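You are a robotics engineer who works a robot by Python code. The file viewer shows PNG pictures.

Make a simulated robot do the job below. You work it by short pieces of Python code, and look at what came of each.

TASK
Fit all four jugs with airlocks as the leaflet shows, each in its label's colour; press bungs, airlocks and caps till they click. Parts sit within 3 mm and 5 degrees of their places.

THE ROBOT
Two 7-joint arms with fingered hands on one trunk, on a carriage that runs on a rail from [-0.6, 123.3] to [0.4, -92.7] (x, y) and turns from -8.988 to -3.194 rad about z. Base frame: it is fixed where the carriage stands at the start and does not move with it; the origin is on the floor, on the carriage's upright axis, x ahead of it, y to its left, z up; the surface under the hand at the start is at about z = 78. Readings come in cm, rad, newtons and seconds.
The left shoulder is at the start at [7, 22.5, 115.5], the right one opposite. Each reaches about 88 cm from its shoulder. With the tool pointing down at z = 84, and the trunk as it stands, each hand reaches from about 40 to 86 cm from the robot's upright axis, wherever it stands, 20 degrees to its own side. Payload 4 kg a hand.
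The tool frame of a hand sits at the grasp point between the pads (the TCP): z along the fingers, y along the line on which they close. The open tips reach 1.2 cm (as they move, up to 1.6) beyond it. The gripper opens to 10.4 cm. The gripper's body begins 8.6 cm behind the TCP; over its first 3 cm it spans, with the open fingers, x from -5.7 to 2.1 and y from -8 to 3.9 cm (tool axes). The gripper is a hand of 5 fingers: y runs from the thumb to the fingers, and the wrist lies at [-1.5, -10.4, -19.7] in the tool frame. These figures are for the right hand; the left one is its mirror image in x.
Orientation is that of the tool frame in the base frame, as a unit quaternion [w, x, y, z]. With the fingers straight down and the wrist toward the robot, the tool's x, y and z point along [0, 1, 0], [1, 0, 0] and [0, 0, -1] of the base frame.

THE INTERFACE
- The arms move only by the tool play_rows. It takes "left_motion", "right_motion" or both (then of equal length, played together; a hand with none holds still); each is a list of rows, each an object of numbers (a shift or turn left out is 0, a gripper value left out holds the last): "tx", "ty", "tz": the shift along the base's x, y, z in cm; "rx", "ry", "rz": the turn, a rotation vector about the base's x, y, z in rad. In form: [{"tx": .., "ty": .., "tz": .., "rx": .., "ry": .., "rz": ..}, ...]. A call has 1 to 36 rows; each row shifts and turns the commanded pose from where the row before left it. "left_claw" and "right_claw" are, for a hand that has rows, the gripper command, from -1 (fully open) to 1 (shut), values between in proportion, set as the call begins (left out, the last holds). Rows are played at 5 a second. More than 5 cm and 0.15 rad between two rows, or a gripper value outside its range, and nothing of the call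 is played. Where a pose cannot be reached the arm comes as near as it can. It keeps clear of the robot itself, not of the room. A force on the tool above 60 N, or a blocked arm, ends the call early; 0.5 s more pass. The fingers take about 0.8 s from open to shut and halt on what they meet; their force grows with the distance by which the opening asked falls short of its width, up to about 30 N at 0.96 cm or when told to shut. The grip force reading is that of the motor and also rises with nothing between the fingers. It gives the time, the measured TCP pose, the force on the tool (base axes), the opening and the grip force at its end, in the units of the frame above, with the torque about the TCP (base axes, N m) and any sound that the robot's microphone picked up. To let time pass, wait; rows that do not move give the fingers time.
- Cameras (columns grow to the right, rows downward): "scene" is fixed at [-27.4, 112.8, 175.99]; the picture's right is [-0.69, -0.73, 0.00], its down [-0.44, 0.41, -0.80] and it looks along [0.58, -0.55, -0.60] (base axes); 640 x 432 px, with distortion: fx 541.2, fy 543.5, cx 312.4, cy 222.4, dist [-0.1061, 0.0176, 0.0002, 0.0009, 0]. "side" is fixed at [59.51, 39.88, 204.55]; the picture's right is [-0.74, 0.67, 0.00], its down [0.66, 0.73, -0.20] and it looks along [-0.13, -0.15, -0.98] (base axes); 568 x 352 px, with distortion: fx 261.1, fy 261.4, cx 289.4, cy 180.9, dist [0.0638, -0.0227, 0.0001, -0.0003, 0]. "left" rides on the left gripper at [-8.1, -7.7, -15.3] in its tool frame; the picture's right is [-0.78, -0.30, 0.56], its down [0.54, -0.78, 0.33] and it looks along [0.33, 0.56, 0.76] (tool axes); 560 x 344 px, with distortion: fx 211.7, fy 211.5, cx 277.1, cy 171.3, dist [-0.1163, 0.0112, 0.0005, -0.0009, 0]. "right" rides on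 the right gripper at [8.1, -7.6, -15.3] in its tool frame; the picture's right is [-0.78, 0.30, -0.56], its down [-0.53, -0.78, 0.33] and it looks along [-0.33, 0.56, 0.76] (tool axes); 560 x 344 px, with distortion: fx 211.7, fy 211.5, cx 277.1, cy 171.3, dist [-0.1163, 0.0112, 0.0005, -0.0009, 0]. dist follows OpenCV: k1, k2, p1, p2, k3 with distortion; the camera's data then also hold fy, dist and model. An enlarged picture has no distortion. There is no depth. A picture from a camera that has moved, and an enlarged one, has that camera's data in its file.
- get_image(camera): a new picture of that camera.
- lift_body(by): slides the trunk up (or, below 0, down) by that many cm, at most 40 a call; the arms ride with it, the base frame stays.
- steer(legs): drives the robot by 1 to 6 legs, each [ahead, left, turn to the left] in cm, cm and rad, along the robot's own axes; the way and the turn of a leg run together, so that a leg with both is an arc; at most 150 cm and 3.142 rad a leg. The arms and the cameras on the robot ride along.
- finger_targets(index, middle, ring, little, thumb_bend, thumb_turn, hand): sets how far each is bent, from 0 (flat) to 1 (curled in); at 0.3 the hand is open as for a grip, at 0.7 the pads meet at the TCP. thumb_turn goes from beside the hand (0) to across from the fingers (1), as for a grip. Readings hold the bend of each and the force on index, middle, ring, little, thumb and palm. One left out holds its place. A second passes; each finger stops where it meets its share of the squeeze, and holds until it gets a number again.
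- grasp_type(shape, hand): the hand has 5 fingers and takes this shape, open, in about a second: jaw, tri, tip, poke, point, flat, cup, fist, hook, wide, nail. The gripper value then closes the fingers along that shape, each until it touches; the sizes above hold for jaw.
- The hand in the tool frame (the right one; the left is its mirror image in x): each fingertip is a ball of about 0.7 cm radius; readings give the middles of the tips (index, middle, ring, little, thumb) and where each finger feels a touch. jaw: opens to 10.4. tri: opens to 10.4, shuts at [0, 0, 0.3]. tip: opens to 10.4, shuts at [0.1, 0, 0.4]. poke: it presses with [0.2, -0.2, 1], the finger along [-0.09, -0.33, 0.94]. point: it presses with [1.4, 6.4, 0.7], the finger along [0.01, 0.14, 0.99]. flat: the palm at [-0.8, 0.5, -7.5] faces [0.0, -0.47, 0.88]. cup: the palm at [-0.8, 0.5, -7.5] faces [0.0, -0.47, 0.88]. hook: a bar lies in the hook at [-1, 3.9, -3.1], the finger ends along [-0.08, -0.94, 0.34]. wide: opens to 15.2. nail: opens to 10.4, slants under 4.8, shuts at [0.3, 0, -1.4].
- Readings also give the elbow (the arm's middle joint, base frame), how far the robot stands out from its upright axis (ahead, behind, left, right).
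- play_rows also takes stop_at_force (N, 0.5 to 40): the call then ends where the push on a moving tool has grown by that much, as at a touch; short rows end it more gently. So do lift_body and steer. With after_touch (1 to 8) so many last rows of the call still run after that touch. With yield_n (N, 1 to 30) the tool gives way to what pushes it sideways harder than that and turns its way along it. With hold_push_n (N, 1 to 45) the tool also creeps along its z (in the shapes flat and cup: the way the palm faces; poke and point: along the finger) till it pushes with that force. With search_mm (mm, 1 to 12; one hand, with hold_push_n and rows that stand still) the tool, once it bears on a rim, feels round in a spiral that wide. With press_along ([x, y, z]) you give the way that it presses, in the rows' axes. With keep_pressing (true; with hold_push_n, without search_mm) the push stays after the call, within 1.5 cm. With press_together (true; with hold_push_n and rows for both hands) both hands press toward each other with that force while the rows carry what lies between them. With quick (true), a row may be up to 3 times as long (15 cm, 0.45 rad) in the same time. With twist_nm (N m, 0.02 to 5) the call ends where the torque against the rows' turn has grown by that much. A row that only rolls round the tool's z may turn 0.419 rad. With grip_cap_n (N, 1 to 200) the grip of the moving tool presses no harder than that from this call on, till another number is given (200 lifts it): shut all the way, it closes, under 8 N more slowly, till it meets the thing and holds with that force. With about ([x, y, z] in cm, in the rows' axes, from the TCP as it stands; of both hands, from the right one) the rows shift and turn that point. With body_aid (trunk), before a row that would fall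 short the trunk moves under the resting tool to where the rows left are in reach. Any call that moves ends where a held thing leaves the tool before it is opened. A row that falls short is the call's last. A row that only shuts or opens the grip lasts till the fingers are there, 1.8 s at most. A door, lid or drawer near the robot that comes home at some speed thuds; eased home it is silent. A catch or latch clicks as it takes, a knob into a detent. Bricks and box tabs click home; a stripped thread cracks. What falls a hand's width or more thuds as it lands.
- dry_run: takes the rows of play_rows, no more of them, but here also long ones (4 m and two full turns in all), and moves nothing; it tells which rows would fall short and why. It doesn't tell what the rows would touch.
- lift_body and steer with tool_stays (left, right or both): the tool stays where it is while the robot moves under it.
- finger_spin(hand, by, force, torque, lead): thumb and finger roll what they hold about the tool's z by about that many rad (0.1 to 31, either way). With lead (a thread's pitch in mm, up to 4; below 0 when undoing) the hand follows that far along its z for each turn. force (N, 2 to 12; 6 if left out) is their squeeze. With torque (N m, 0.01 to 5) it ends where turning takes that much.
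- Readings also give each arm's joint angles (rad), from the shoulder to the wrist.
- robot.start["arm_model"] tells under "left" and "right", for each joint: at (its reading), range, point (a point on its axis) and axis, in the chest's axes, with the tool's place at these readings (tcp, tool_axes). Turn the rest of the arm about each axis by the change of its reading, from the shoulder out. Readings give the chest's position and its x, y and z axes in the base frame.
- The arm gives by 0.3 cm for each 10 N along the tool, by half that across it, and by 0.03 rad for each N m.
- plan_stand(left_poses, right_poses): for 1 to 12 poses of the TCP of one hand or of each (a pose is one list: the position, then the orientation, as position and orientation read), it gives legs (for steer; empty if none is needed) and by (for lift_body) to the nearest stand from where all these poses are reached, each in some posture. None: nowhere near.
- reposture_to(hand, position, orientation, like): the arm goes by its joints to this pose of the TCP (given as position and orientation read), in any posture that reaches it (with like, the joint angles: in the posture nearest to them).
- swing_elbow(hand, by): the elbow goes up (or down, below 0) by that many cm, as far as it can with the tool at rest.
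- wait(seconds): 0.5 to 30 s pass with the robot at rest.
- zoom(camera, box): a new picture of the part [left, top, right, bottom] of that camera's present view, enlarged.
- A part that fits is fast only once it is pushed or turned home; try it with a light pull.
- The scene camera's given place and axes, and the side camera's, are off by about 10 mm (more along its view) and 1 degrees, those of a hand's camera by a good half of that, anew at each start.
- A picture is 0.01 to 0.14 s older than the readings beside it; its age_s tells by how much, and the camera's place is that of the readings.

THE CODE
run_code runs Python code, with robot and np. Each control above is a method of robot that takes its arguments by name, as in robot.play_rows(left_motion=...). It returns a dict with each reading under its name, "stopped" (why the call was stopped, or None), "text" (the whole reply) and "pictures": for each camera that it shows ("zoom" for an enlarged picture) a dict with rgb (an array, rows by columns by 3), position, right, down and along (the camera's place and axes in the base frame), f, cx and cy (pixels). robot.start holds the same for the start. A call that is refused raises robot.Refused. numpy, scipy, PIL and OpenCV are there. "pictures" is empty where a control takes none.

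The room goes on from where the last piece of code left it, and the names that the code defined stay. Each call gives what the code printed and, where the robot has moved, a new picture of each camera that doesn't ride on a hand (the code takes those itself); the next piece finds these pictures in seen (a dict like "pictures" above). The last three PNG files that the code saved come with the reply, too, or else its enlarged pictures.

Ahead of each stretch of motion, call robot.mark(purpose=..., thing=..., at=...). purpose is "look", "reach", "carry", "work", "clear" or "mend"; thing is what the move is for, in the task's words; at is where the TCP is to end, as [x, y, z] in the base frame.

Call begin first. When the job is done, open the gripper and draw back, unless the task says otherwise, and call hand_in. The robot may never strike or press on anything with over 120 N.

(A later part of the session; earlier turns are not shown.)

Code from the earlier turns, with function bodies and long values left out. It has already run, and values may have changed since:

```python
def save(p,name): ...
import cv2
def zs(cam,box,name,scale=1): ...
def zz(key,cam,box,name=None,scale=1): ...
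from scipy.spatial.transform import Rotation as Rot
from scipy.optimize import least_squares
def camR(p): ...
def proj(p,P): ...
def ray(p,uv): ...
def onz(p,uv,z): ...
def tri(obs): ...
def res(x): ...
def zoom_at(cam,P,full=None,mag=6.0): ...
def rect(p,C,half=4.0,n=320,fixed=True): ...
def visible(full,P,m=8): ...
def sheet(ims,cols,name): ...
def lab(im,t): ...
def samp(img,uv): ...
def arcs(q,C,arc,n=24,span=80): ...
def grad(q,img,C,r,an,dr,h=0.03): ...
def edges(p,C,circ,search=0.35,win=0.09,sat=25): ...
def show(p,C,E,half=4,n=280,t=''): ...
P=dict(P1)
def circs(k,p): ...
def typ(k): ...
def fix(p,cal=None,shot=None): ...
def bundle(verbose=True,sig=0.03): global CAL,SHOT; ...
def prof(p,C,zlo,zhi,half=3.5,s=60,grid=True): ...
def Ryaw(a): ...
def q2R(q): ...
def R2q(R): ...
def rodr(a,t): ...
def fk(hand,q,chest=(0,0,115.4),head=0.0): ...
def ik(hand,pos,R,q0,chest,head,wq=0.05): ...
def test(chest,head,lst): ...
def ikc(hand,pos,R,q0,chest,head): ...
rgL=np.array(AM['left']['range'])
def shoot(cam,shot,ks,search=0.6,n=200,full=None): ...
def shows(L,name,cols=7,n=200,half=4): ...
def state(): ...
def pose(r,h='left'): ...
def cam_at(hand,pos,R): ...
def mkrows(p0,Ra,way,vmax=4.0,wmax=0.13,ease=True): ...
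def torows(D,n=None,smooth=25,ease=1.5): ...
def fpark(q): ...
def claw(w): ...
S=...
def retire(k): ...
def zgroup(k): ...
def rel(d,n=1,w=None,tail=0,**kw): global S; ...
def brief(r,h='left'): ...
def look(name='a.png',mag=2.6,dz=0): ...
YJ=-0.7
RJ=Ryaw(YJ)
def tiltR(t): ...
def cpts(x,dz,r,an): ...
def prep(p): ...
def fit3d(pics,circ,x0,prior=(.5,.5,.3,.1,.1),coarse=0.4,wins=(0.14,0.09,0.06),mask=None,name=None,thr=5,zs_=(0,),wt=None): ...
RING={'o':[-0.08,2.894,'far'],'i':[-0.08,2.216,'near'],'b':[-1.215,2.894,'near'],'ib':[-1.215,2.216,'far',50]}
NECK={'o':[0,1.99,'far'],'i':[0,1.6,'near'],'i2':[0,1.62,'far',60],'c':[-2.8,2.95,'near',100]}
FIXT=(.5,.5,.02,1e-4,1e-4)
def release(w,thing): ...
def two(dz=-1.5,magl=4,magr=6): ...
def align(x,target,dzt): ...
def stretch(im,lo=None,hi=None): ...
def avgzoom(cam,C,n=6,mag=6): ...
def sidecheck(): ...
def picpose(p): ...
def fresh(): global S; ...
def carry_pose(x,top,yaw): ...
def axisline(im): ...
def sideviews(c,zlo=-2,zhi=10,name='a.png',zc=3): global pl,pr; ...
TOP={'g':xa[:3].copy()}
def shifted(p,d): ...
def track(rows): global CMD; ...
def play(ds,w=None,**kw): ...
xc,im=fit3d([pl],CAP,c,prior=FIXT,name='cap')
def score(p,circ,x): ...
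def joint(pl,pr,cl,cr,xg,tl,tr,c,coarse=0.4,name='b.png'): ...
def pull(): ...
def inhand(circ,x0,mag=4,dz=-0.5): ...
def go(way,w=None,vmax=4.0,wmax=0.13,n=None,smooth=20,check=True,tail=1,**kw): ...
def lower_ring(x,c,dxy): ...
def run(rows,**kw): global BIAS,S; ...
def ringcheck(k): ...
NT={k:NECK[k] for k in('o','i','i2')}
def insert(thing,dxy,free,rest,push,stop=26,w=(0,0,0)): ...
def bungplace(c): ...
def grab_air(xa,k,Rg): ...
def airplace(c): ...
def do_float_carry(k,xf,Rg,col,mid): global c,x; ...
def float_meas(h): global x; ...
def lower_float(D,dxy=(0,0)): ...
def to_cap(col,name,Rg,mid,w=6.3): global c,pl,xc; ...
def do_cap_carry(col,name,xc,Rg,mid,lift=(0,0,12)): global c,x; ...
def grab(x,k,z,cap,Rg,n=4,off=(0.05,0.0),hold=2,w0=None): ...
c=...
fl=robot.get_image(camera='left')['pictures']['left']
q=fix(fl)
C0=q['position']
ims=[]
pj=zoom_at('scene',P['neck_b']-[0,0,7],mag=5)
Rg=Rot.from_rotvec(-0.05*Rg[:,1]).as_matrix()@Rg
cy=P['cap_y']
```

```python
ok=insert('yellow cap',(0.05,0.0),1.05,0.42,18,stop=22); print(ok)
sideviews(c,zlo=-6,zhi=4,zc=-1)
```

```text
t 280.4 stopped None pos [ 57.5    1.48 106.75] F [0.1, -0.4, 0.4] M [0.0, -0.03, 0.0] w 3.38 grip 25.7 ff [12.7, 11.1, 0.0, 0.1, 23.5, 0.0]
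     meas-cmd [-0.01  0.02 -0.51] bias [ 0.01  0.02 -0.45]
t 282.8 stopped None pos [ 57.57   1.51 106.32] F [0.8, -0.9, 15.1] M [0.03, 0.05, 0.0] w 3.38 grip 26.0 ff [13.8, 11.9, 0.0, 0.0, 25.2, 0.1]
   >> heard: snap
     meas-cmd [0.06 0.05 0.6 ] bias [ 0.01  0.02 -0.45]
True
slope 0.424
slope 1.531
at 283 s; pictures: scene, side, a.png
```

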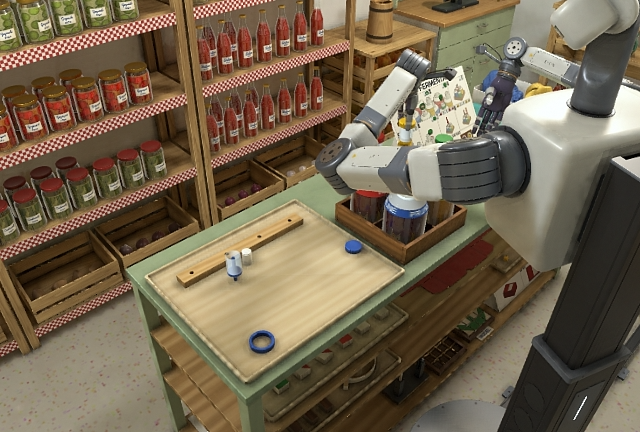

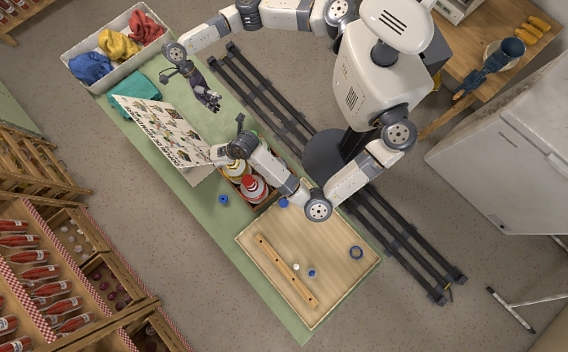

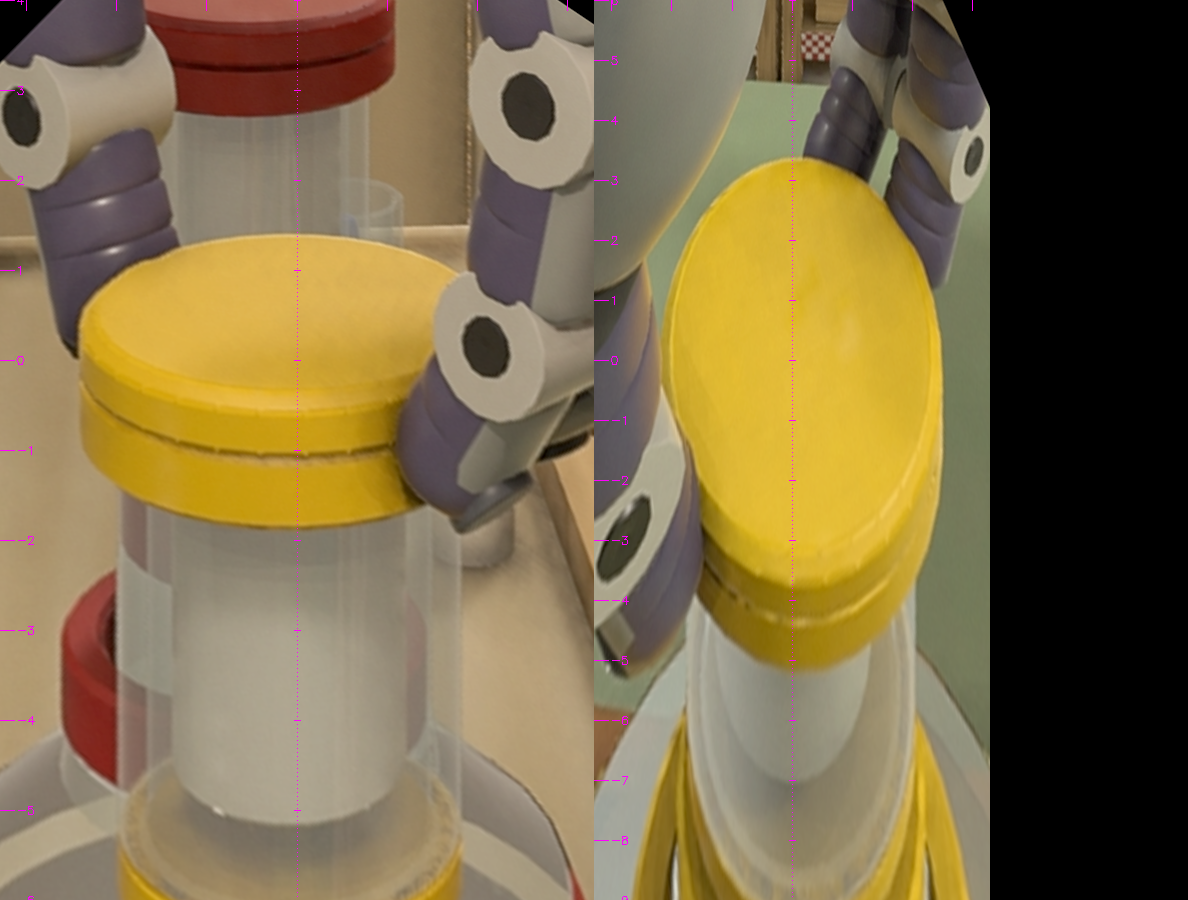

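```python
JUG={'g':(44.72,1.5,106.45),'r':(57.7,14.0,106.45),'y':(57.46,1.42,106.45),'b':(45.05,14.17,97.8)}
def obst(X,skip=()):
    X=np.atleast_2d(X); out={}
    for k,(jx,jy,top) in JUG.items():
        if k in skip: continue
        r=np.hypot(X[:,0]-jx,X[:,1]-jy); z=X[:,2]
        out[k]=np.min([np.hypot(np.maximum(r-R_,0),np.maximum(z-zt,0)) for R_,zt in [(2.35,top),(2.95,96.2),(4.0,93.6),(5.0,92.6),(5.85,91)]],0)
    out['crate']=np.linalg.norm(np.maximum(np.maximum(np.array([37.5,-6.5,0])-X,X-np.array([65,22.5,85])),0),axis=1)
    out['leaf']=np.linalg.norm(np.maximum(np.maximum(np.array([59,-52,0])-X,X-np.array([82,-8.3,104])),0),axis=1)
    return out
def body(q,chest,head):
    p,R,J=fk('left',q,chest,head); s=np.linspace(0,1,14)[:,None]; L=[]
    L.append(('upper',J[1]+(J[3]-J[1])*s,6.0)); L.append(('fore',J[3]+(J[5]-J[3])*s,5.0)); L.append(('wrist',J[5][None],5.6))
    T=lambda a:p+np.array(a,float)@R.T
    L.append(('flange',T([[1.5,-7.4,-15.7],[1.5,-5.6,-13.3]]),4.6)); L.append(('palm',T([[1.5,-2,-9.5],[1.5,1,-7],[0,-4.5,-6]]),3.9))
    L.append(('cam',T([[-8.66,-8.6,-16.55],[-6,-8,-16],[-4,-7.5,-15.5]]),2.0)); L.append(('fing',T([[0,4.4,-1],[0,5,-4],[0,-4.2,-1],[4,2,-4.5]]),1.8))
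    return L
def clear(q,chest,head,skip=()):
    best=[]
    for nm,X,r in body(q,chest,head):
        for k,d in obst(X,skip).items(): best.append((round(float(d.min()-r),1),nm,k))
    return sorted(best)
def ik_elbow(pos,R,q0,chest,head,ang):
    S_=fk('left',q0,chest,head)[2][1]; W=pos+R@np.array([1.5,-10.4,-19.7]); u=(W-S_)/np.linalg.norm(W-S_)
    up=np.array([0,0,1.])-u*u[2]; up/=np.linalg.norm(up); lf=np.cross(up,u); e=np.cos(ang)*lf+np.sin(ang)*up; nrm=np.cross(u,e)
    def f(q):
        p,Rr,J=fk('left',q,chest,head); return np.r_[p-pos,30*Rot.from_matrix(Rr@R.T).as_rotvec(),0.3*((J[3]-J[1])@nrm),0.01*(q-q0)]
    s=least_squares(f,np.clip(q0,rgL[:,0]+.05,rgL[:,1]-.05),bounds=(rgL[:,0]+0.02,rgL[:,1]-0.02),max_nfev=80); return s.x,np.linalg.norm(f(s.x)[:6])
def Rb(yaw,roll):
    R=Ryaw(yaw); return Rot.from_rotvec(-roll*R[:,1]).as_matrix()@R
qs=np.array([0.9,0.5,-0.8,0.7,0.9,-0.9,-0.5]); pb=P['bung_b']+[0,0,-0.2]
for ch,hd in [((0,22,127),-0.8),((0,22,122),-0.7),((0,28,125),-0.9),((0,22,127),-1.0)]:
    for yaw,roll in [(-1.75,0.0),(-1.6,0.1)]:
        print(ch,hd,yaw,roll)
        for ang in(-1.2,-0.6,0,0.6):
            q,e=ik_elbow(pb,Rb(yaw,roll),qs,ch,hd,ang); print('    swivel %.1f err %.1f'%(ang,e),q,clear(q,ch,hd)[:3])
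```

```text
(0, 22, 127) -0.8 -1.75 0.0
    swivel -1.2 err 0.0 [ 0.63  0.47  0.06  0.82  0.97 -1.38 -1.39] [(1.9, 'fore', 'r'), (2.4, 'cam', 'r'), (3.6, 'palm', 'crate')]
    swivel -0.6 err 0.0 [ 0.69  0.69 -0.53  0.82  1.49 -1.15 -1.3 ] [(2.4, 'cam', 'r'), (3.6, 'palm', 'crate'), (3.8, 'fing', 'crate')]
    swivel 0.0 err 0.0 [ 0.94  0.84 -1.26  0.82  2.07 -0.91 -1.36] [(2.4, 'cam', 'r'), (3.6, 'palm', 'crate'), (3.8, 'fing', 'crate')]
    swivel 0.6 err 0.0 [ 1.28  0.82 -2.06  0.82  2.79 -0.75 -1.61] [(2.4, 'cam', 'r'), (3.6, 'palm', 'crate'), (3.8, 'fing', 'crate')]
(0, 22, 127) -0.8 -1.6 0.1
    swivel -1.2 err 0.0 [ 0.65  0.47  0.06  0.78  0.98 -1.36 -1.23] [(2.2, 'fore', 'r'), (2.6, 'cam', 'r'), (3.5, 'palm', 'crate')]
    swivel -0.6 err 0.0 [ 0.71  0.69 -0.53  0.78  1.5  -1.14 -1.15] [(2.6, 'cam', 'r'), (3.5, 'palm', 'crate'), (4.6, 'fing', 'crate')]
    swivel 0.0 err 0.0 [ 0.94  0.83 -1.25  0.78  2.09 -0.91 -1.21] [(2.6, 'cam', 'r'), (3.5, 'palm', 'crate'), (4.6, 'fing', 'crate')]
    swivel 0.6 err 0.0 [ 1.26  0.81 -2.05  0.78  2.81 -0.76 -1.45] [(2.6, 'cam', 'r'), (3.5, 'palm', 'crate'), (4.6, 'fing', 'crate')]
(0, 22, 122) -0.7 -1.75 0.0
    swivel -1.2 err 0.0 [ 0.75  0.42 -0.06  0.85  0.97 -1.44 -1.3 ] [(2.4, 'cam', 'r'), (2.4, 'fore', 'r'), (3.6, 'palm', 'crate')]
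    swivel -0.6 err 0.0 [ 0.85  0.64 -0.67  0.85  1.49 -1.2  -1.21] [(2.4, 'cam', 'r'), (3.6, 'palm', 'crate'), (3.8, 'fing', 'crate')]
    swivel 0.0 err 0.0 [ 1.11  0.76 -1.39  0.85  2.07 -0.96 -1.27] [(2.4, 'cam', 'r'), (3.6, 'palm', 'crate'), (3.8, 'fing', 'crate')]
    swivel 0.6 err 0.0 [ 1.43  0.71 -2.16  0.85  2.77 -0.79 -1.52] [(2.4, 'cam', 'r'), (3.6, 'palm', 'crate'), (3.8, 'fing', 'crate')]
(0, 22, 122) -0.7 -1.6 0.1
    swivel -1.2 err 0.0 [ 0.76  0.42 -0.06  0.82  0.97 -1.42 -1.14] [(2.6, 'cam', 'r'), (2.6, 'fore', 'r'), (3.5, 'palm', 'crate')]
    swivel -0.6 err 0.0 [ 0.86  0.63 -0.67  0.82  1.5  -1.19 -1.06] [(2.6, 'cam', 'r'), (3.5, 'palm', 'crate'), (4.6, 'fing', 'crate')]
    swivel 0.0 err 0.0 [ 1.11  0.75 -1.39  0.82  2.08 -0.95 -1.12] [(2.6, 'cam', 'r'), (3.5, 'palm', 'crate'), (4.6, 'fing', 'crate')]
    swivel 0.6 err 0.0 [ 1.41  0.71 -2.15  0.82  2.79 -0.8  -1.36] [(2.6, 'cam', 'r'), (3.5, 'palm', 'crate'), (4.6, 'fing', 'crate')]
(0, 28, 125) -0.9 -1.75 0.0
    swivel -1.2 err 0.0 [ 0.63  0.5   0.09  0.86  0.95 -1.38 -1.29] [(2.4, 'cam', 'r'), (3.0, 'fore', 'r'), (3.6, 'palm', 'crate')]
    swivel -0.6 err 0.0 [ 0.68  0.73 -0.49  0.86  1.47 -1.14 -1.2 ] [(2.4, 'cam', 'r'), (3.6, 'palm', 'crate'), (3.8, 'fing', 'crate')]
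    swivel 0.0 err 0.0 [ 0.95  0.89 -1.24  0.87  2.04 -0.89 -1.25] [(2.4, 'cam', 'r'), (3.6, 'palm', 'crate'), (3.8, 'fing', 'crate')]
    swivel 0.6 err 0.0 [ 1.33  0.87 -2.09  0.87  2.78 -0.71 -1.52] [(2.4, 'cam', 'r'), (3.6, 'palm', 'crate'), (3.8, 'fing', 'crate')]
(0, 28, 125) -0.9 -1.6 0.1
    swivel -1.2 err 0.0 [ 0.64  0.5   0.09  0.83  0.96 -1.36 -1.13] [(2.6, 'cam', 'r'), (3.3, 'fore', 'r'), (3.5, 'palm', 'crate')]
    swivel -0.6 err 0.0 [ 0.69  0.73 -0.5   0.83  1.48 -1.13 -1.04] [(2.6, 'cam', 'r'), (3.5, 'palm', 'crate'), (4.6, 'fing', 'crate')]
    swivel 0.0 err 0.0 [ 0.95  0.88 -1.24  0.83  2.06 -0.88 -1.1 ] [(2.6, 'cam', 'r'), (3.5, 'palm', 'crate'), (4.6, 'fing', 'crate')]
    swivel 0.6 err 0.0 [ 1.32  0.86 -2.07  0.83  2.79 -0.72 -1.36] [(2.6, 'cam', 'r'), (3.5, 'palm', 'crate'), (4.6, 'fing', 'crate')]
(0, 22, 127) -1.0 -1.75 0.0
    swivel -1.2 err 0.0 [ 0.37  0.57  0.4   1.01  0.96 -1.46 -1.37] [(1.3, 'fore', 'r'), (2.4, 'cam', 'r'), (3.6, 'palm', 'crate')]
    swivel -0.6 err 0.0 [ 0.32  0.84 -0.1   1.01  1.46 -1.18 -1.26] [(2.4, 'cam', 'r'), (3.6, 'palm', 'crate'), (3.8, 'fing', 'crate')]
    swivel 0.0 err 0.0 [ 0.53  1.1  -0.82  1.01  2.01 -0.89 -1.32] [(2.4, 'cam', 'r'), (3.6, 'palm', 'crate'), (3.8, 'fing', 'crate')]
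    swivel 0.6 err 0.0 [ 1.18  1.15 -1.94  1.01  2.75 -0.68 -1.62] [(2.4, 'cam', 'r'), (3.6, 'palm', 'crate'), (3.8, 'fing', 'crate')]
(0, 22, 127) -1.0 -1.6 0.1
    swivel -1.2 err 0.0 [ 0.38  0.58  0.4   0.98  0.97 -1.44 -1.21] [(1.6, 'fore', 'r'), (2.6, 'cam', 'r'), (3.5, 'palm', 'crate')]
    swivel -0.6 err 0.0 [ 0.33  0.84 -0.11  0.98  1.47 -1.17 -1.11] [(2.6, 'cam', 'r'), (3.5, 'palm', 'crate'), (4.6, 'fing', 'crate')]
    swivel 0.0 err 0.0 [ 0.54  1.09 -0.82  0.98  2.03 -0.89 -1.17] [(2.6, 'cam', 'r'), (3.5, 'palm', 'crate'), (4.6, 'fing', 'crate')]
    swivel 0.6 err 0.0 [ 1.16  1.15 -1.92  0.98  2.77 -0.69 -1.47] [(2.6, 'cam', 'r'), (3.5, 'palm', 'crate'), (4.6, 'fing', 'crate')]
at 283 s; pictures: none, as the robot has not moved
```

```python
if pull():
    release(7.0,'yellow cap')
    p0,Ra=fresh(); c=P['ring_b']; Rg=Ryaw(-0.4)
    robot.mark(purpose='reach',thing='blue ring',at=[c[0],c[1],79.9])
    go([(p0+[0,0,4.7],Ra),([56,20,111],RJ),([53,42,101],Ryaw(-0.5)),([c[0]+1,c[1]-2,90],Rg),([c[0],c[1],87.5],Rg),([c[0],c[1],82.8],Rg)],tail=2)
    print(S['left_joint angles'],S['left_elbow'])
    pl=zoom_at('left',c+[0,0,-0.5],mag=3.5); xr,im=fit3d([pl],RING,c,prior=FIXT,name='ring'); print(c,fresh()[0])
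    pr=zoom_at('right',TOP['y']+[0,0,-4.5],mag=3.2); pr['shot']='right2'
    pb_=zoom_at('right',P['neck_b'],mag=4); 
    sheet(im+[axisline(prof(pr,TOP['y'],-13,3,s=45)),pb_['rgb']],2,'a.png')
    p=zoom_at('side',P['neck_b']); xn,_=fit3d([p],NT,P['neck_b'],prior=FIXT,name='neck_b side')
```

```text
t 284.6 stopped None pos [ 57.48   1.38 106.52] F [-0.1, -0.4, -5.1] M [-0.03, -0.06, 0.04] w 3.36 grip 25.6 ff [12.9, 11.6, 0.1, 0.0, 24.7, 0.0]
     meas-cmd [-0.03 -0.08 -0.49] bias [ 0.01  0.02 -0.45]
pull holds 0.2
t 287.0 stopped None pos [ 57.48   1.37 106.53] F [-0.8, -0.4, -0.3] M [0.03, 0.01, -0.01] w 6.9 grip 0.0 ff [0.1, 0.1, 0.0, 0.0, 0.1, 0.0]
     meas-cmd [-0.03 -0.09 -0.48] bias [ 0.01  0.02 -0.45]
t 292.1 stopped None pos [41.79 66.25 82.85] F [-1.5, 1.1, 0.0] M [0.01, -0.04, 0.01] w 6.92 grip 0.0 ff [0.0, 0.0, 0.1, 0.0, 0.1, 0.1]
     meas-cmd [-0.08  0.05 -0.41] bias [-0.02  0.03 -0.44]
[1.206, 1.948, -2.218, 1.829, 0.485, 0.098, 0.822] [15.1, 74.25, 129.63]
ring pos [41.91 66.1  79.93] tilt deg [ 0. -0.] sd [0.01 0.01 0.02] [0.01 0.01] inl 133/138
[41.87 66.2  79.91] [41.67 66.19 82.91]
slope 0.419
neck_b side pos [45.03 14.14 97.7 ] tilt deg [-0. -0.] sd [0.01 0.01 0.02] [0.01 0.01] inl 55/65
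at 292 s; pictures: scene, side, a.png
```

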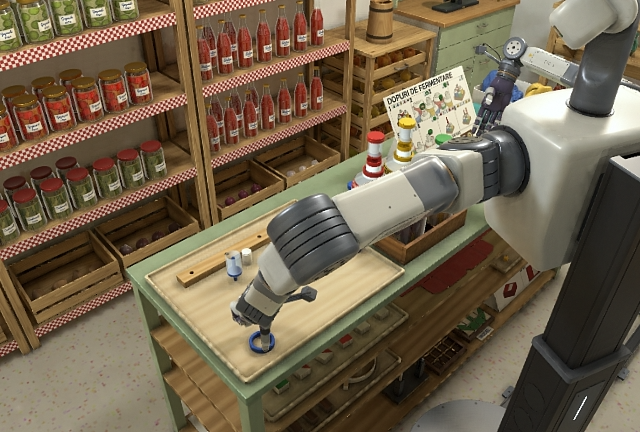

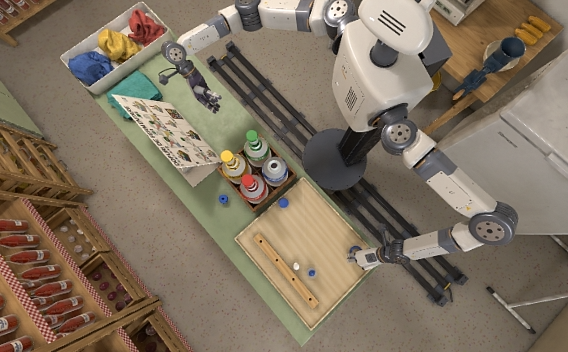

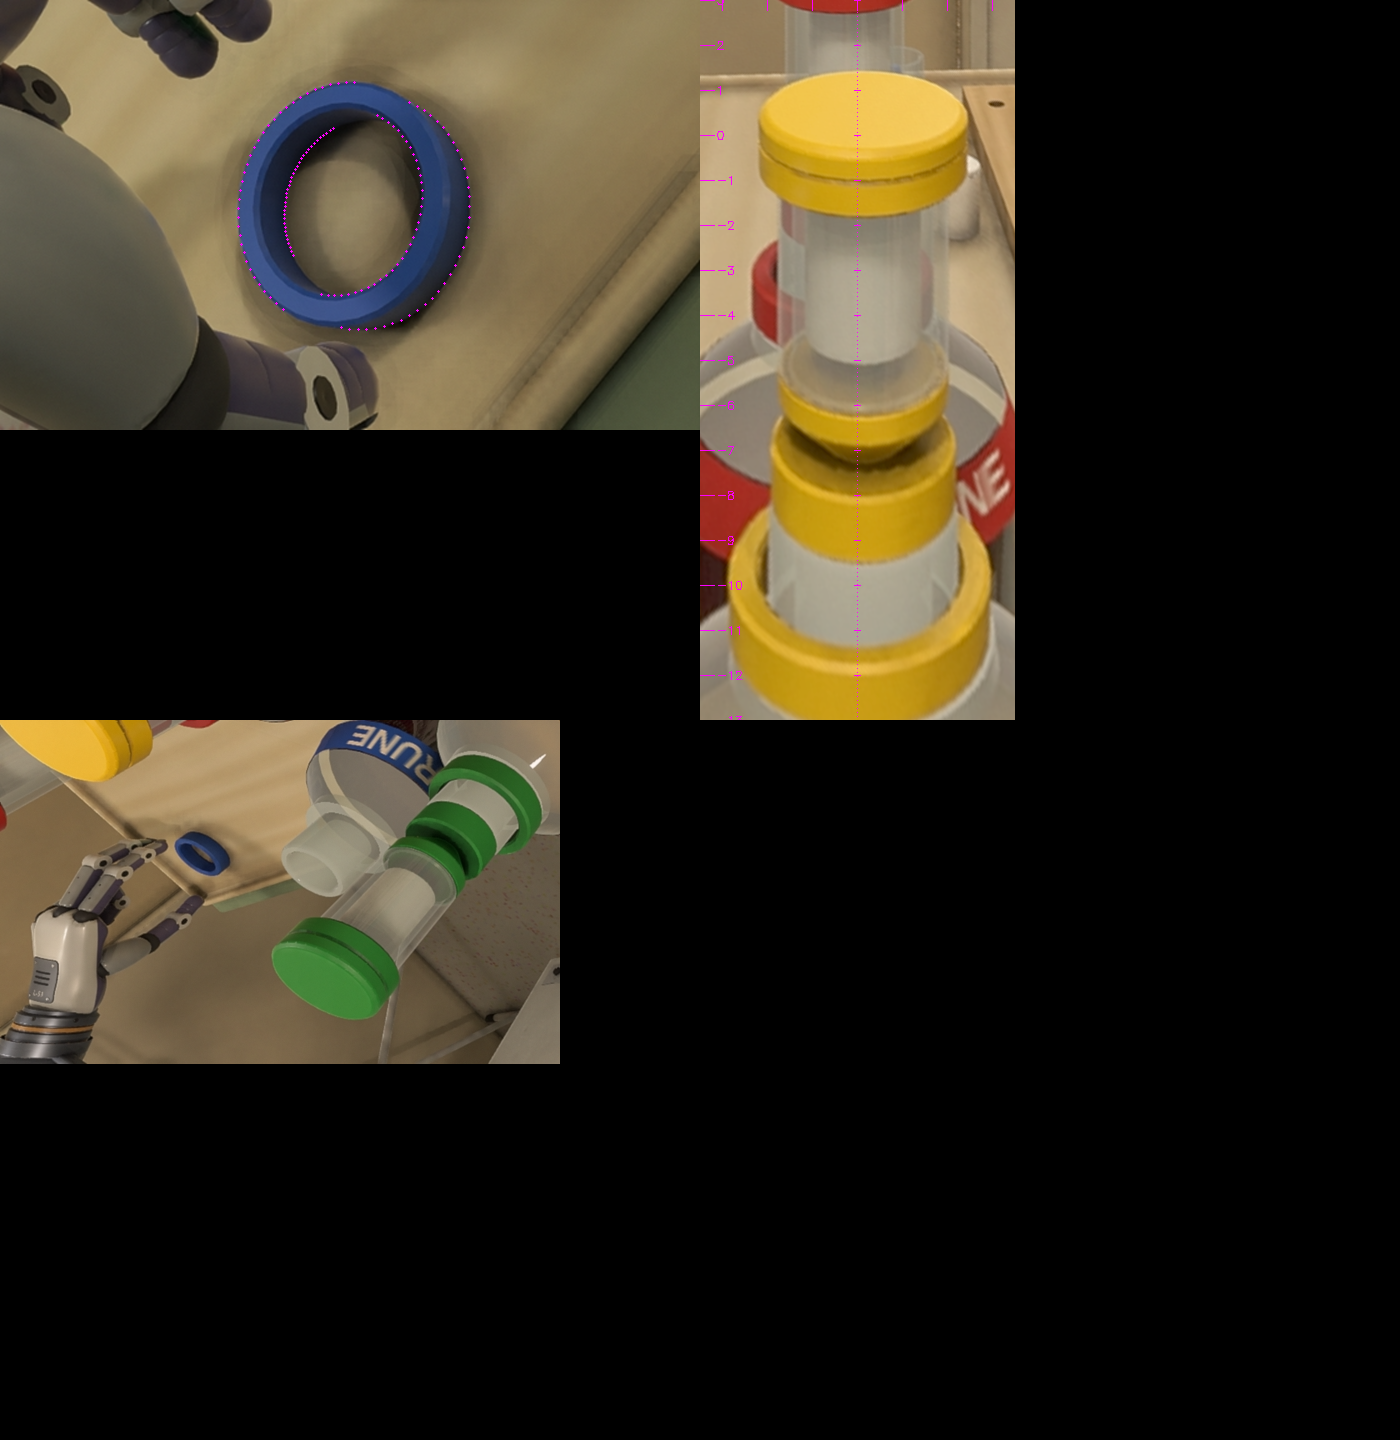

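```python
grab(xr,'ring_b',79.95,14,Rg); x=inhand(RING,xr)
assert S['left_finger_force']>8 and 4.3<S['left_width']<5.8
c=P['neck_b']; x[3:]*=0.3; p0,Ra=pose(S)
pt,Rt=carry_pose(x,[c[0],c[1],c[2]+2.0],YJ); print(pt)
robot.mark(purpose='carry',thing='blue ring',at=[pt[0],pt[1],96.2])
go([(p0+[0.5,0,7],Ra),([53,39,98],Ryaw(-0.55)),([48.5,23,103.5],RJ),(pt+[0,0,3.8],Rt),(pt,Rt)],tail=2)
print(S['left_joint angles'],S['left_elbow'])
print(clear(np.array(S['left_joint angles']),S['chest position'],-0.354,skip=('b',))[:4])
sideviews(c,zlo=-5,zhi=4,zc=0)
x=joint(pl,pr,RING,RING,[c[0],c[1],c[2]+2.0],NECK,NECK,c)
```

```text
t 293.4 stopped None pos [41.92 66.14 79.99] F [-0.5, -0.5, 0.1] M [0.0, -0.02, -0.03] w 6.92 grip 0.0 ff [0.1, 0.0, 0.0, 0.0, 0.0, 0.1]
     meas-cmd [-0.04  0.05 -0.36] bias [-0.03  0.04 -0.42]
t 295.0 stopped None pos [41.91 66.15 80.  ] F [0.2, 0.7, 0.6] M [-0.06, -0.01, -0.03] w 4.99 grip 13.7 ff [6.5, 6.4, 0.0, 0.0, 12.8, 0.0]
     meas-cmd [-0.05  0.06 -0.35] bias [-0.03  0.04 -0.42]
[[-0.91, 3.28, 0.4], [0.88, 3.22, 0.43], [2.47, -0.63, -5.85], [3.59, -0.74, -6.5], [-0.09, -3.43, 0.24]]
held pos [42.   66.12 79.92] tilt deg [ 0.21 -0.03] sd [0.02 0.01 0.03] [0.38 0.29] inl 123/129
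in hand [0.01 0.22 0.1 ]
[44.87 14.31 99.8 ]
t 299.4 stopped None pos [44.76 14.22 99.77] F [-0.2, -0.7, -0.1] M [0.01, 0.0, 0.01] w 4.86 grip 14.2 ff [6.6, 7.3, 0.0, 0.0, 13.4, 0.0]
     meas-cmd [-0.17 -0.03 -0.42] bias [-0.07  0.02 -0.42]
[0.902, 0.714, -1.107, 2.302, 0.63, -1.538, 0.984] [41.84, 53.0, 110.58]
[(5.0, 'fing', 'r'), (5.1, 'palm', 'r'), (6.3, 'fing', 'g'), (7.3, 'palm', 'g')]
slope 0.471
slope 1.536
target L pos [45.15 14.18 97.69] tilt deg [ 0. -0.] sd [0.02 0.01 0.02] [0.01 0.01] inl 72/105
target R pos [45.09 14.41 97.71] tilt deg [0. 0.] sd [0.02 0.04 0.02] [0.01 0.01] inl 51/74
part L pos [44.9  14.24 99.66] tilt deg [-0.72  0.48] sd [0.03 0.01 0.04] [0.36 0.3 ] inl 127/132
   along ray 0.06, side 0.06
part L+R pos [44.9  14.23 99.66] tilt deg [-0.49  0.58] sd [0.01 0.01 0.01] [0.16 0.18] inl 171/190
offset of top [-0.14  0.06] height 1.96
at 299 s; pictures: scene, side, c.png, a.png, b.png
```

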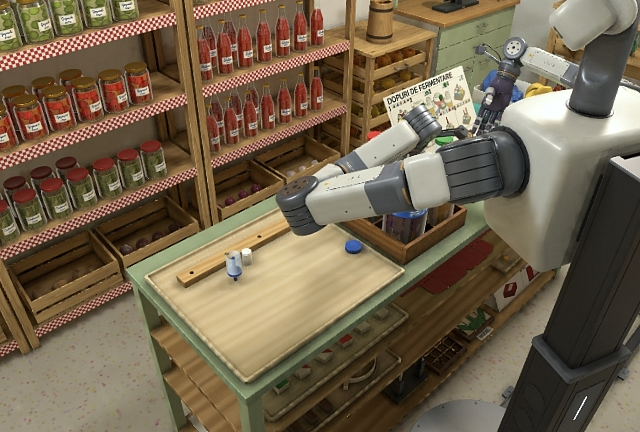

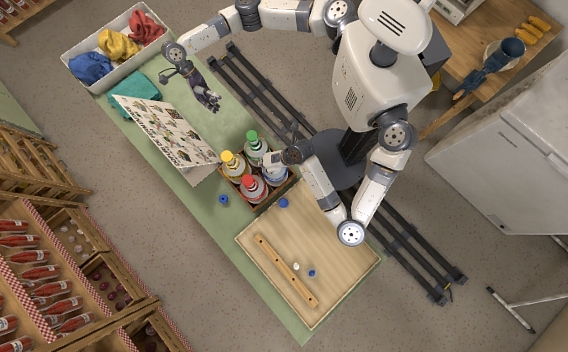

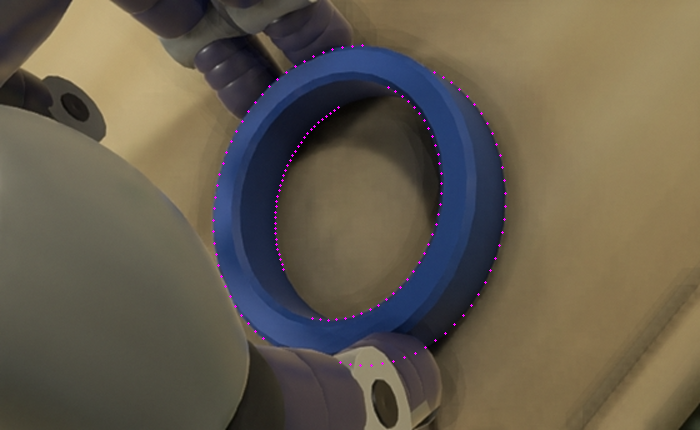

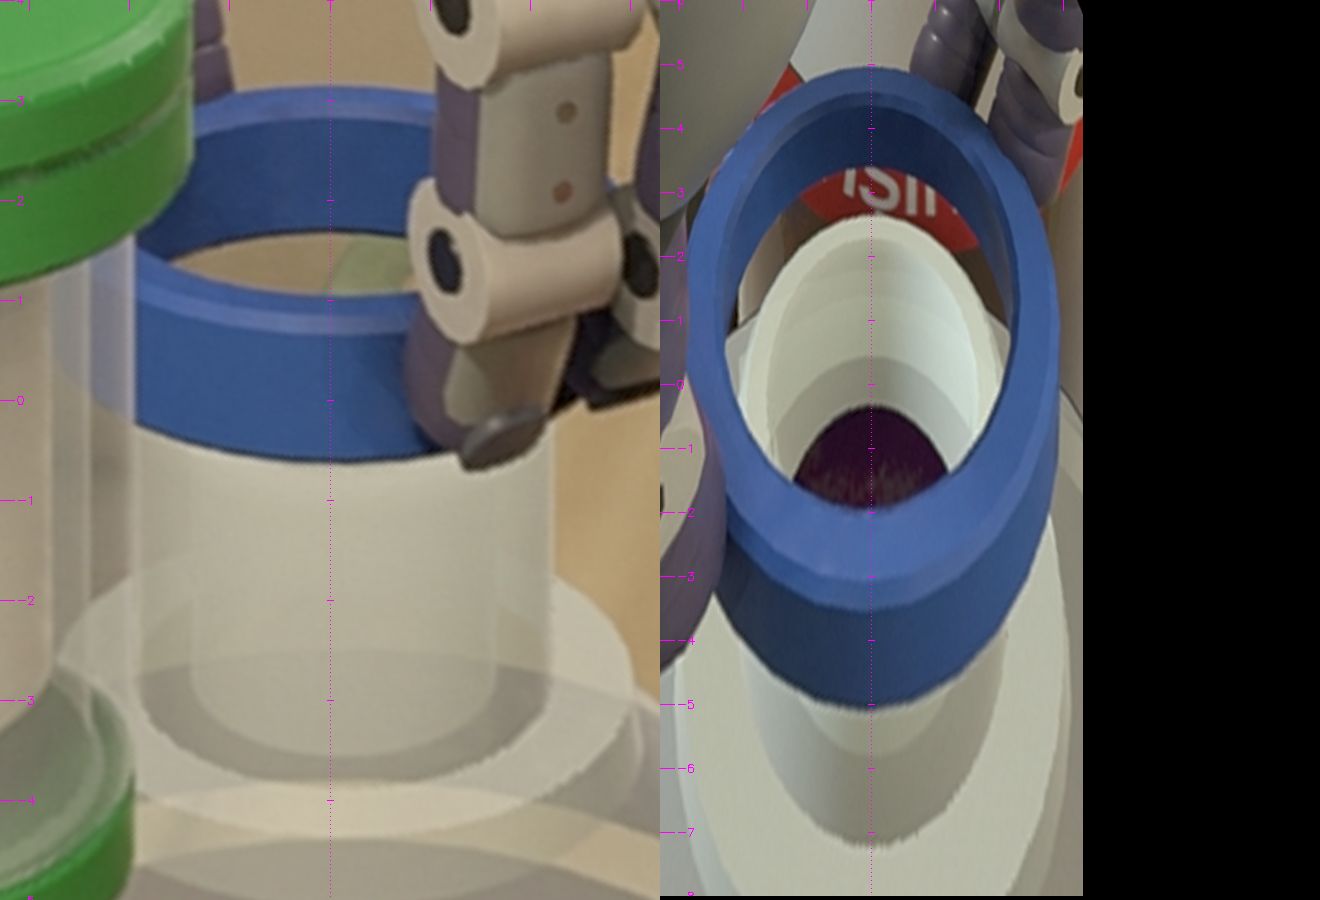

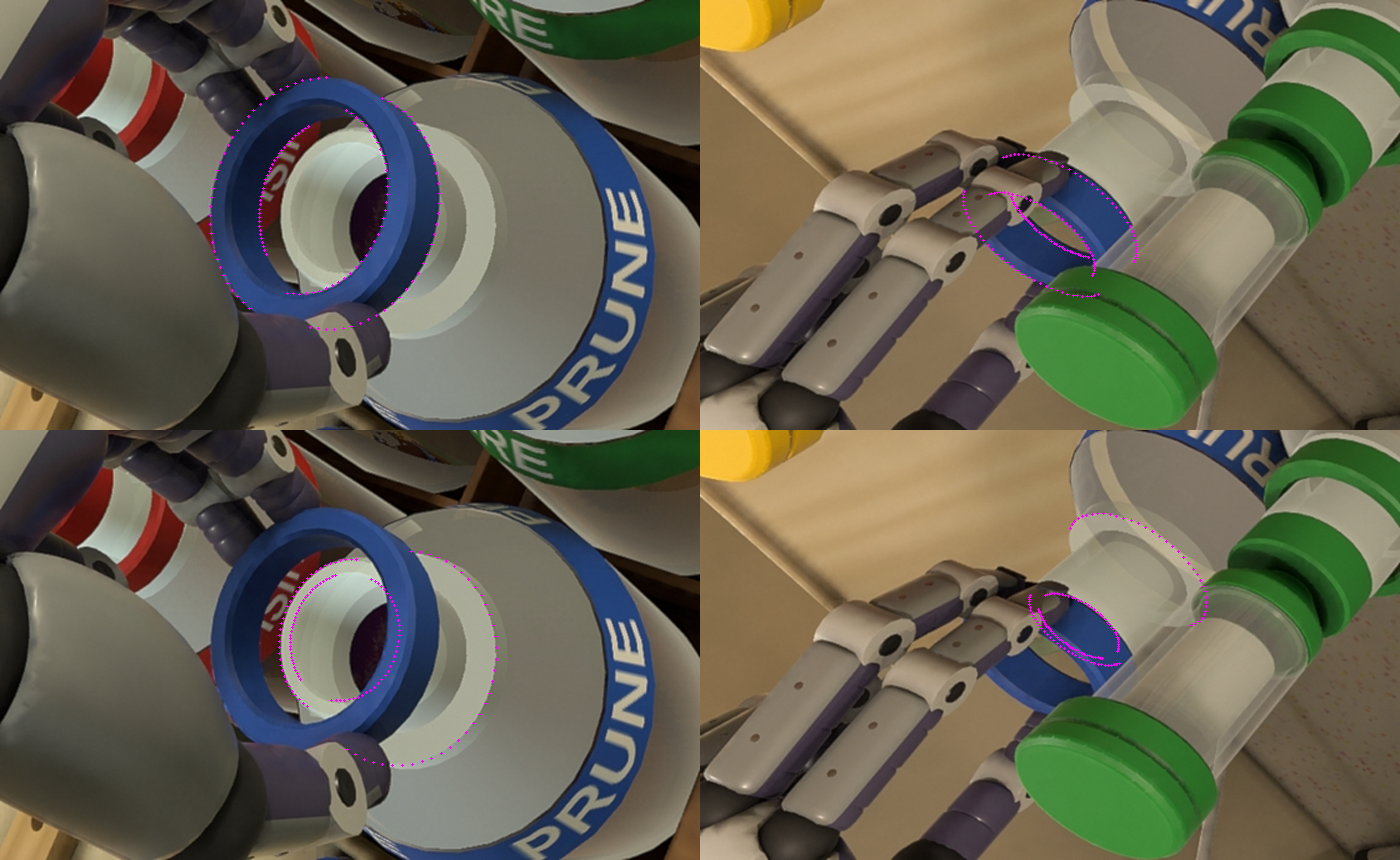

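```python
x=lower_ring(x,c,(0.09,-0.05))
print(x, pose(S)[0])
```

```text
t 302.1 stopped stopped in row 10 (left hand): the force on the tool changed by as much as was asked; the commanded pose now lies on the row's line, as far along as the tool got pos [45.14 14.35 96.46] F [0.9, 0.2, 0.9] M [0.02, 0.0, 0.01] w 4.9 grip 13.2 ff [6.7, 7.6, 0.1, 0.1, 13.7, 0.0]
   >> stopped in row 10 (left hand): the force on the tool changed by as much as was asked; the commanded pose now lies on the row's line, as far along as the tool got
     meas-cmd [ 0.12  0.15 -0.37] bias [-0.07  0.02 -0.42]
slope 0.471
slope 1.265
target L pos [45.13 14.22 97.72] tilt deg [ 0. -0.] sd [0.02 0.01 0.02] [0.01 0.01] inl 74/101
target R pos [45.13 14.32 97.7 ] tilt deg [0. 0.] sd [0.02 0.04 0.02] [0.01 0.01] inl 58/64
part L pos [45.14 14.19 96.29] tilt deg [ 0.19 -0.07] sd [0.03 0.01 0.05] [0.46 0.35] inl 103/110
   along ray 0.02, side 0.06
part L+R pos [45.13 14.19 96.31] tilt deg [-0.23 -0.07] sd [0.01 0.01 0.01] [0.25 0.22] inl 141/164
offset of top [0.09 0.02] height -1.39
[45.13 14.19 96.31 -0.   -0.  ] [45.14 14.35 96.46]
at 302 s; pictures: scene, side, a.png, b.png
```

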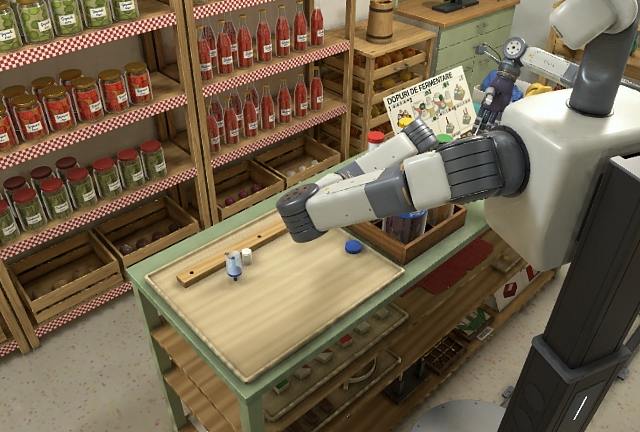

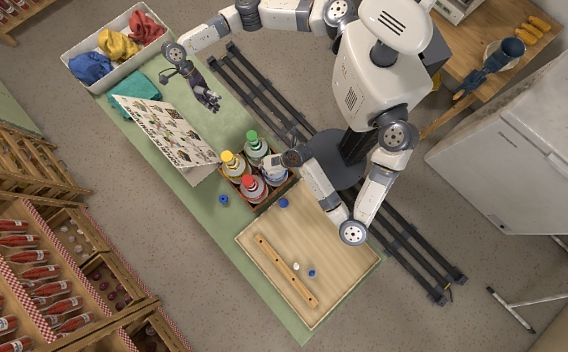

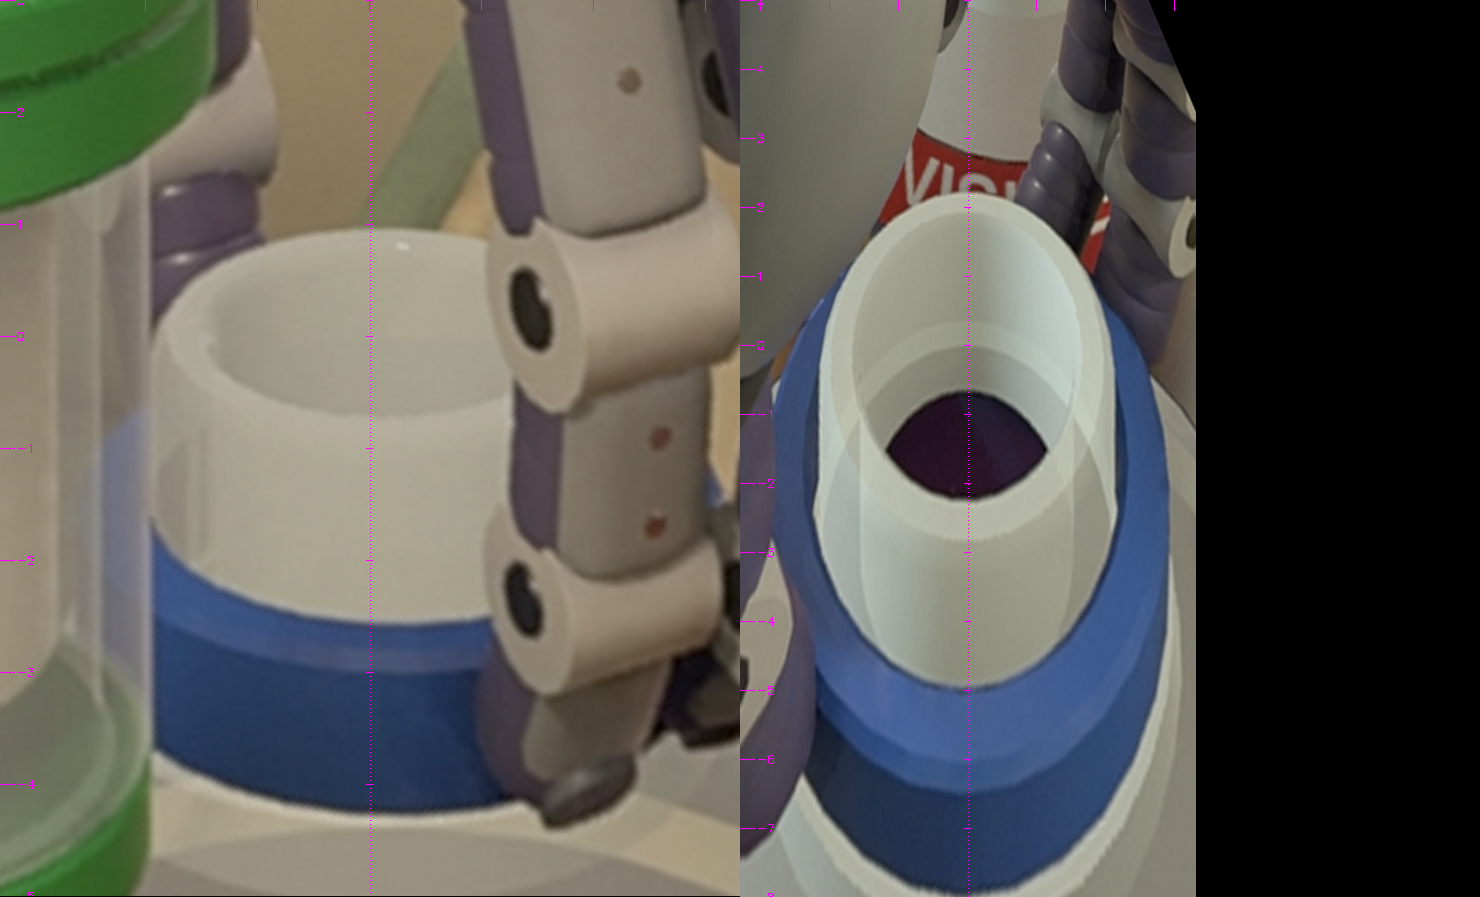

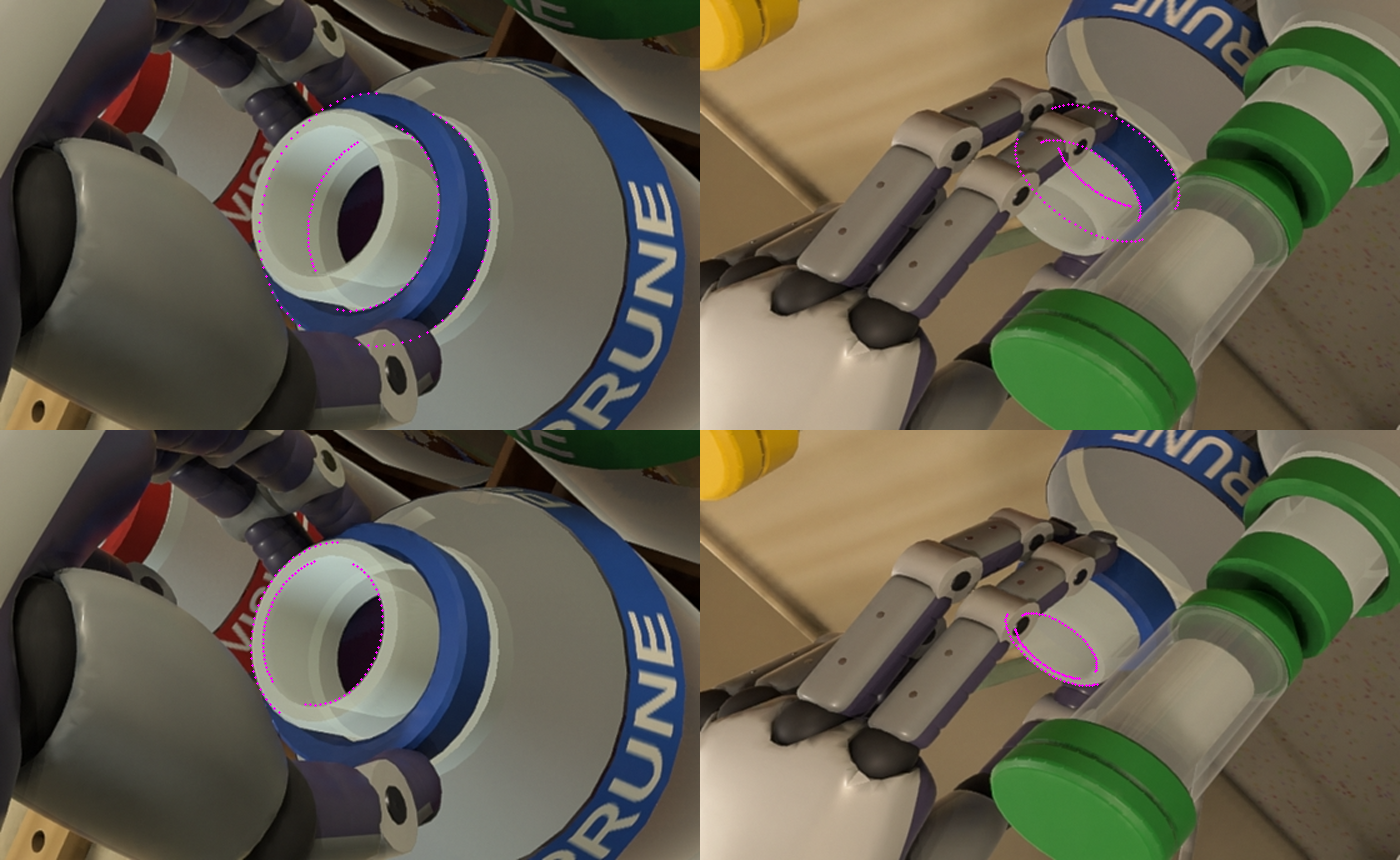

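```python
release(6.4,'blue ring')
r=ringcheck('neck_b')
print(r)
print(P['neck_b'], pose(S))
import inspect
print(JUG)
print([k for k in S.keys()])
```

```text
t 303.5 stopped None pos [45.14 14.35 96.41] F [-0.8, 0.2, 1.4] M [-0.02, 0.01, 0.05] w 6.53 grip 0.0 ff [0.0, 0.0, 0.1, 0.0, 0.0, 0.0]
     meas-cmd [ 0.12  0.15 -0.42] bias [-0.07  0.02 -0.42]
neck pos [45.13 14.31 97.7 ] tilt deg [0. 0.] sd [0.02 0.04 0.02] [0.01 0.01] inl 67/67
ring pos [45.28 14.43 96.18] tilt deg [-0. -0.] sd [0.02 0.04 0.02] [0.01 0.01] inl 30/43
   ring - neck [0.16 0.12]
neck pos [45.13 14.39 97.7 ] tilt deg [-0.  0.] sd [0.02 0.02 0.02] [0.01 0.01] inl 17/21
ring pos [44.89 14.76 96.18] tilt deg [-0.  0.] sd [0.02 0.02 0.02] [0.01 0.01] inl 14/19
   ring - neck [-0.25  0.38]
[array([[[158, 115,  27],
        [158, 114,  26],
        [158, 114,  26],
        ...,
        [167, 170, 144],
        [173, 173, 150],
        [174, 173, 151]],

       [[158, 114,  28],
        [159, 115,  28],
        [158, 114,  29],
        ...,
        [129, 141, 109],
        [141, 150, 121],
        [143, 151, 123]],

       [[158, 114,  31],
        [158, 114,  31],
        [159, 115,  32],
        ...,
        [ 75, 100,  59],
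        [ 85, 109,  70],
        [ 87, 110,  72]],

       ...,

       [[204, 186, 164],
        [203, 185, 164],
        [203, 186, 164],
        ...,
        [ 89,  79,  59],
        [ 92,  81,  62],
        [ 93,  81,  63]],

       [[203, 186, 163],
        [203, 186, 163],
        [203, 186, 164],
        ...,
        [ 89,  79,  59],
        [ 92,  82,  62],
        [ 92,  82,  63]],

       [[202, 185, 162],
        [203, 185, 163],
        [203, 185, 164],
        ...,
        [ 90,  80,  59],
        [ 91,  81,  63],
        [ 90,  80,  62]]], shape=(430, 700, 3), dtype=uint8), array([[[120, 122,  95],
        [119, 122,  95],
        [117, 121,  93],
        ...,
        [ 75,  74,  76],
        [ 75,  73,  76],
        [ 75,  73,  77]],

       [[120, 123,  95],
        [118, 122,  94],
        [117, 122,  93],
        ...,
        [ 75,  74,  76],
        [ 74,  74,  76],
        [ 74,  74,  76]],

       [[121, 124,  95],
        [120, 124,  96],
        [120, 124,  95],
        ...,
        [ 74,  74,  77],
        [ 74,  74,  76],
        [ 73,  74,  76]],

       ...,

       [[105, 109,  86],
        [107, 111,  87],
        [106, 111,  87],
        ...,
        [181, 170, 158],
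        [180, 170, 159],
        [181, 171, 159]],

       [[105, 109,  87],
        [107, 111,  88],
        [107, 111,  87],
        ...,
        [180, 168, 158],
        [180, 170, 158],
        [181, 171, 159]],

       [[104, 108,  86],
        [106, 109,  88],
        [106, 110,  86],
        ...,
        [179, 168, 157],
        [180, 170, 158],
        [181, 171, 158]]], shape=(439, 710, 3), dtype=uint8)]
[45.05 14.17 97.7 ] (array([45.14, 14.35, 96.41]), array([[ 0.64,  0.77,  0.  ],
       [ 0.77, -0.64, -0.  ],
       [ 0.  ,  0.  , -1.  ]]))
{'g': (44.72, 1.5, 106.45), 'r': (57.7, 14.0, 106.45), 'y': (57.46, 1.42, 106.45), 'b': (45.05, 14.17, 97.8)}
['stopped', 'text', 'clock', 'left_position', 'left_orientation', 'left_wrist_force', 'left_mean force', 'left_moment', 'left_width', 'left_finger_force', 'left_shape', 'left_bend', 'left_finger forces', 'left_fingertips', 'left_joint angles', 'left_elbow', 'right_position', 'right_orientation', 'right_wrist_force', 'right_mean force', 'right_moment', 'right_width', 'right_finger_force', 'right_shape', 'right_bend', 'right_finger forces', 'right_fingertips', 'right_joint angles', 'right_elbow', "left joints allow a turn about the tool's z of", 'trunk travel left (down, up)', 'robot x, y, heading', 'stands out', 'chest position', 'chest axes', 'pictures']
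at 303 s; pictures: scene, side, 843_zoom.png, 845_zoom.png
```

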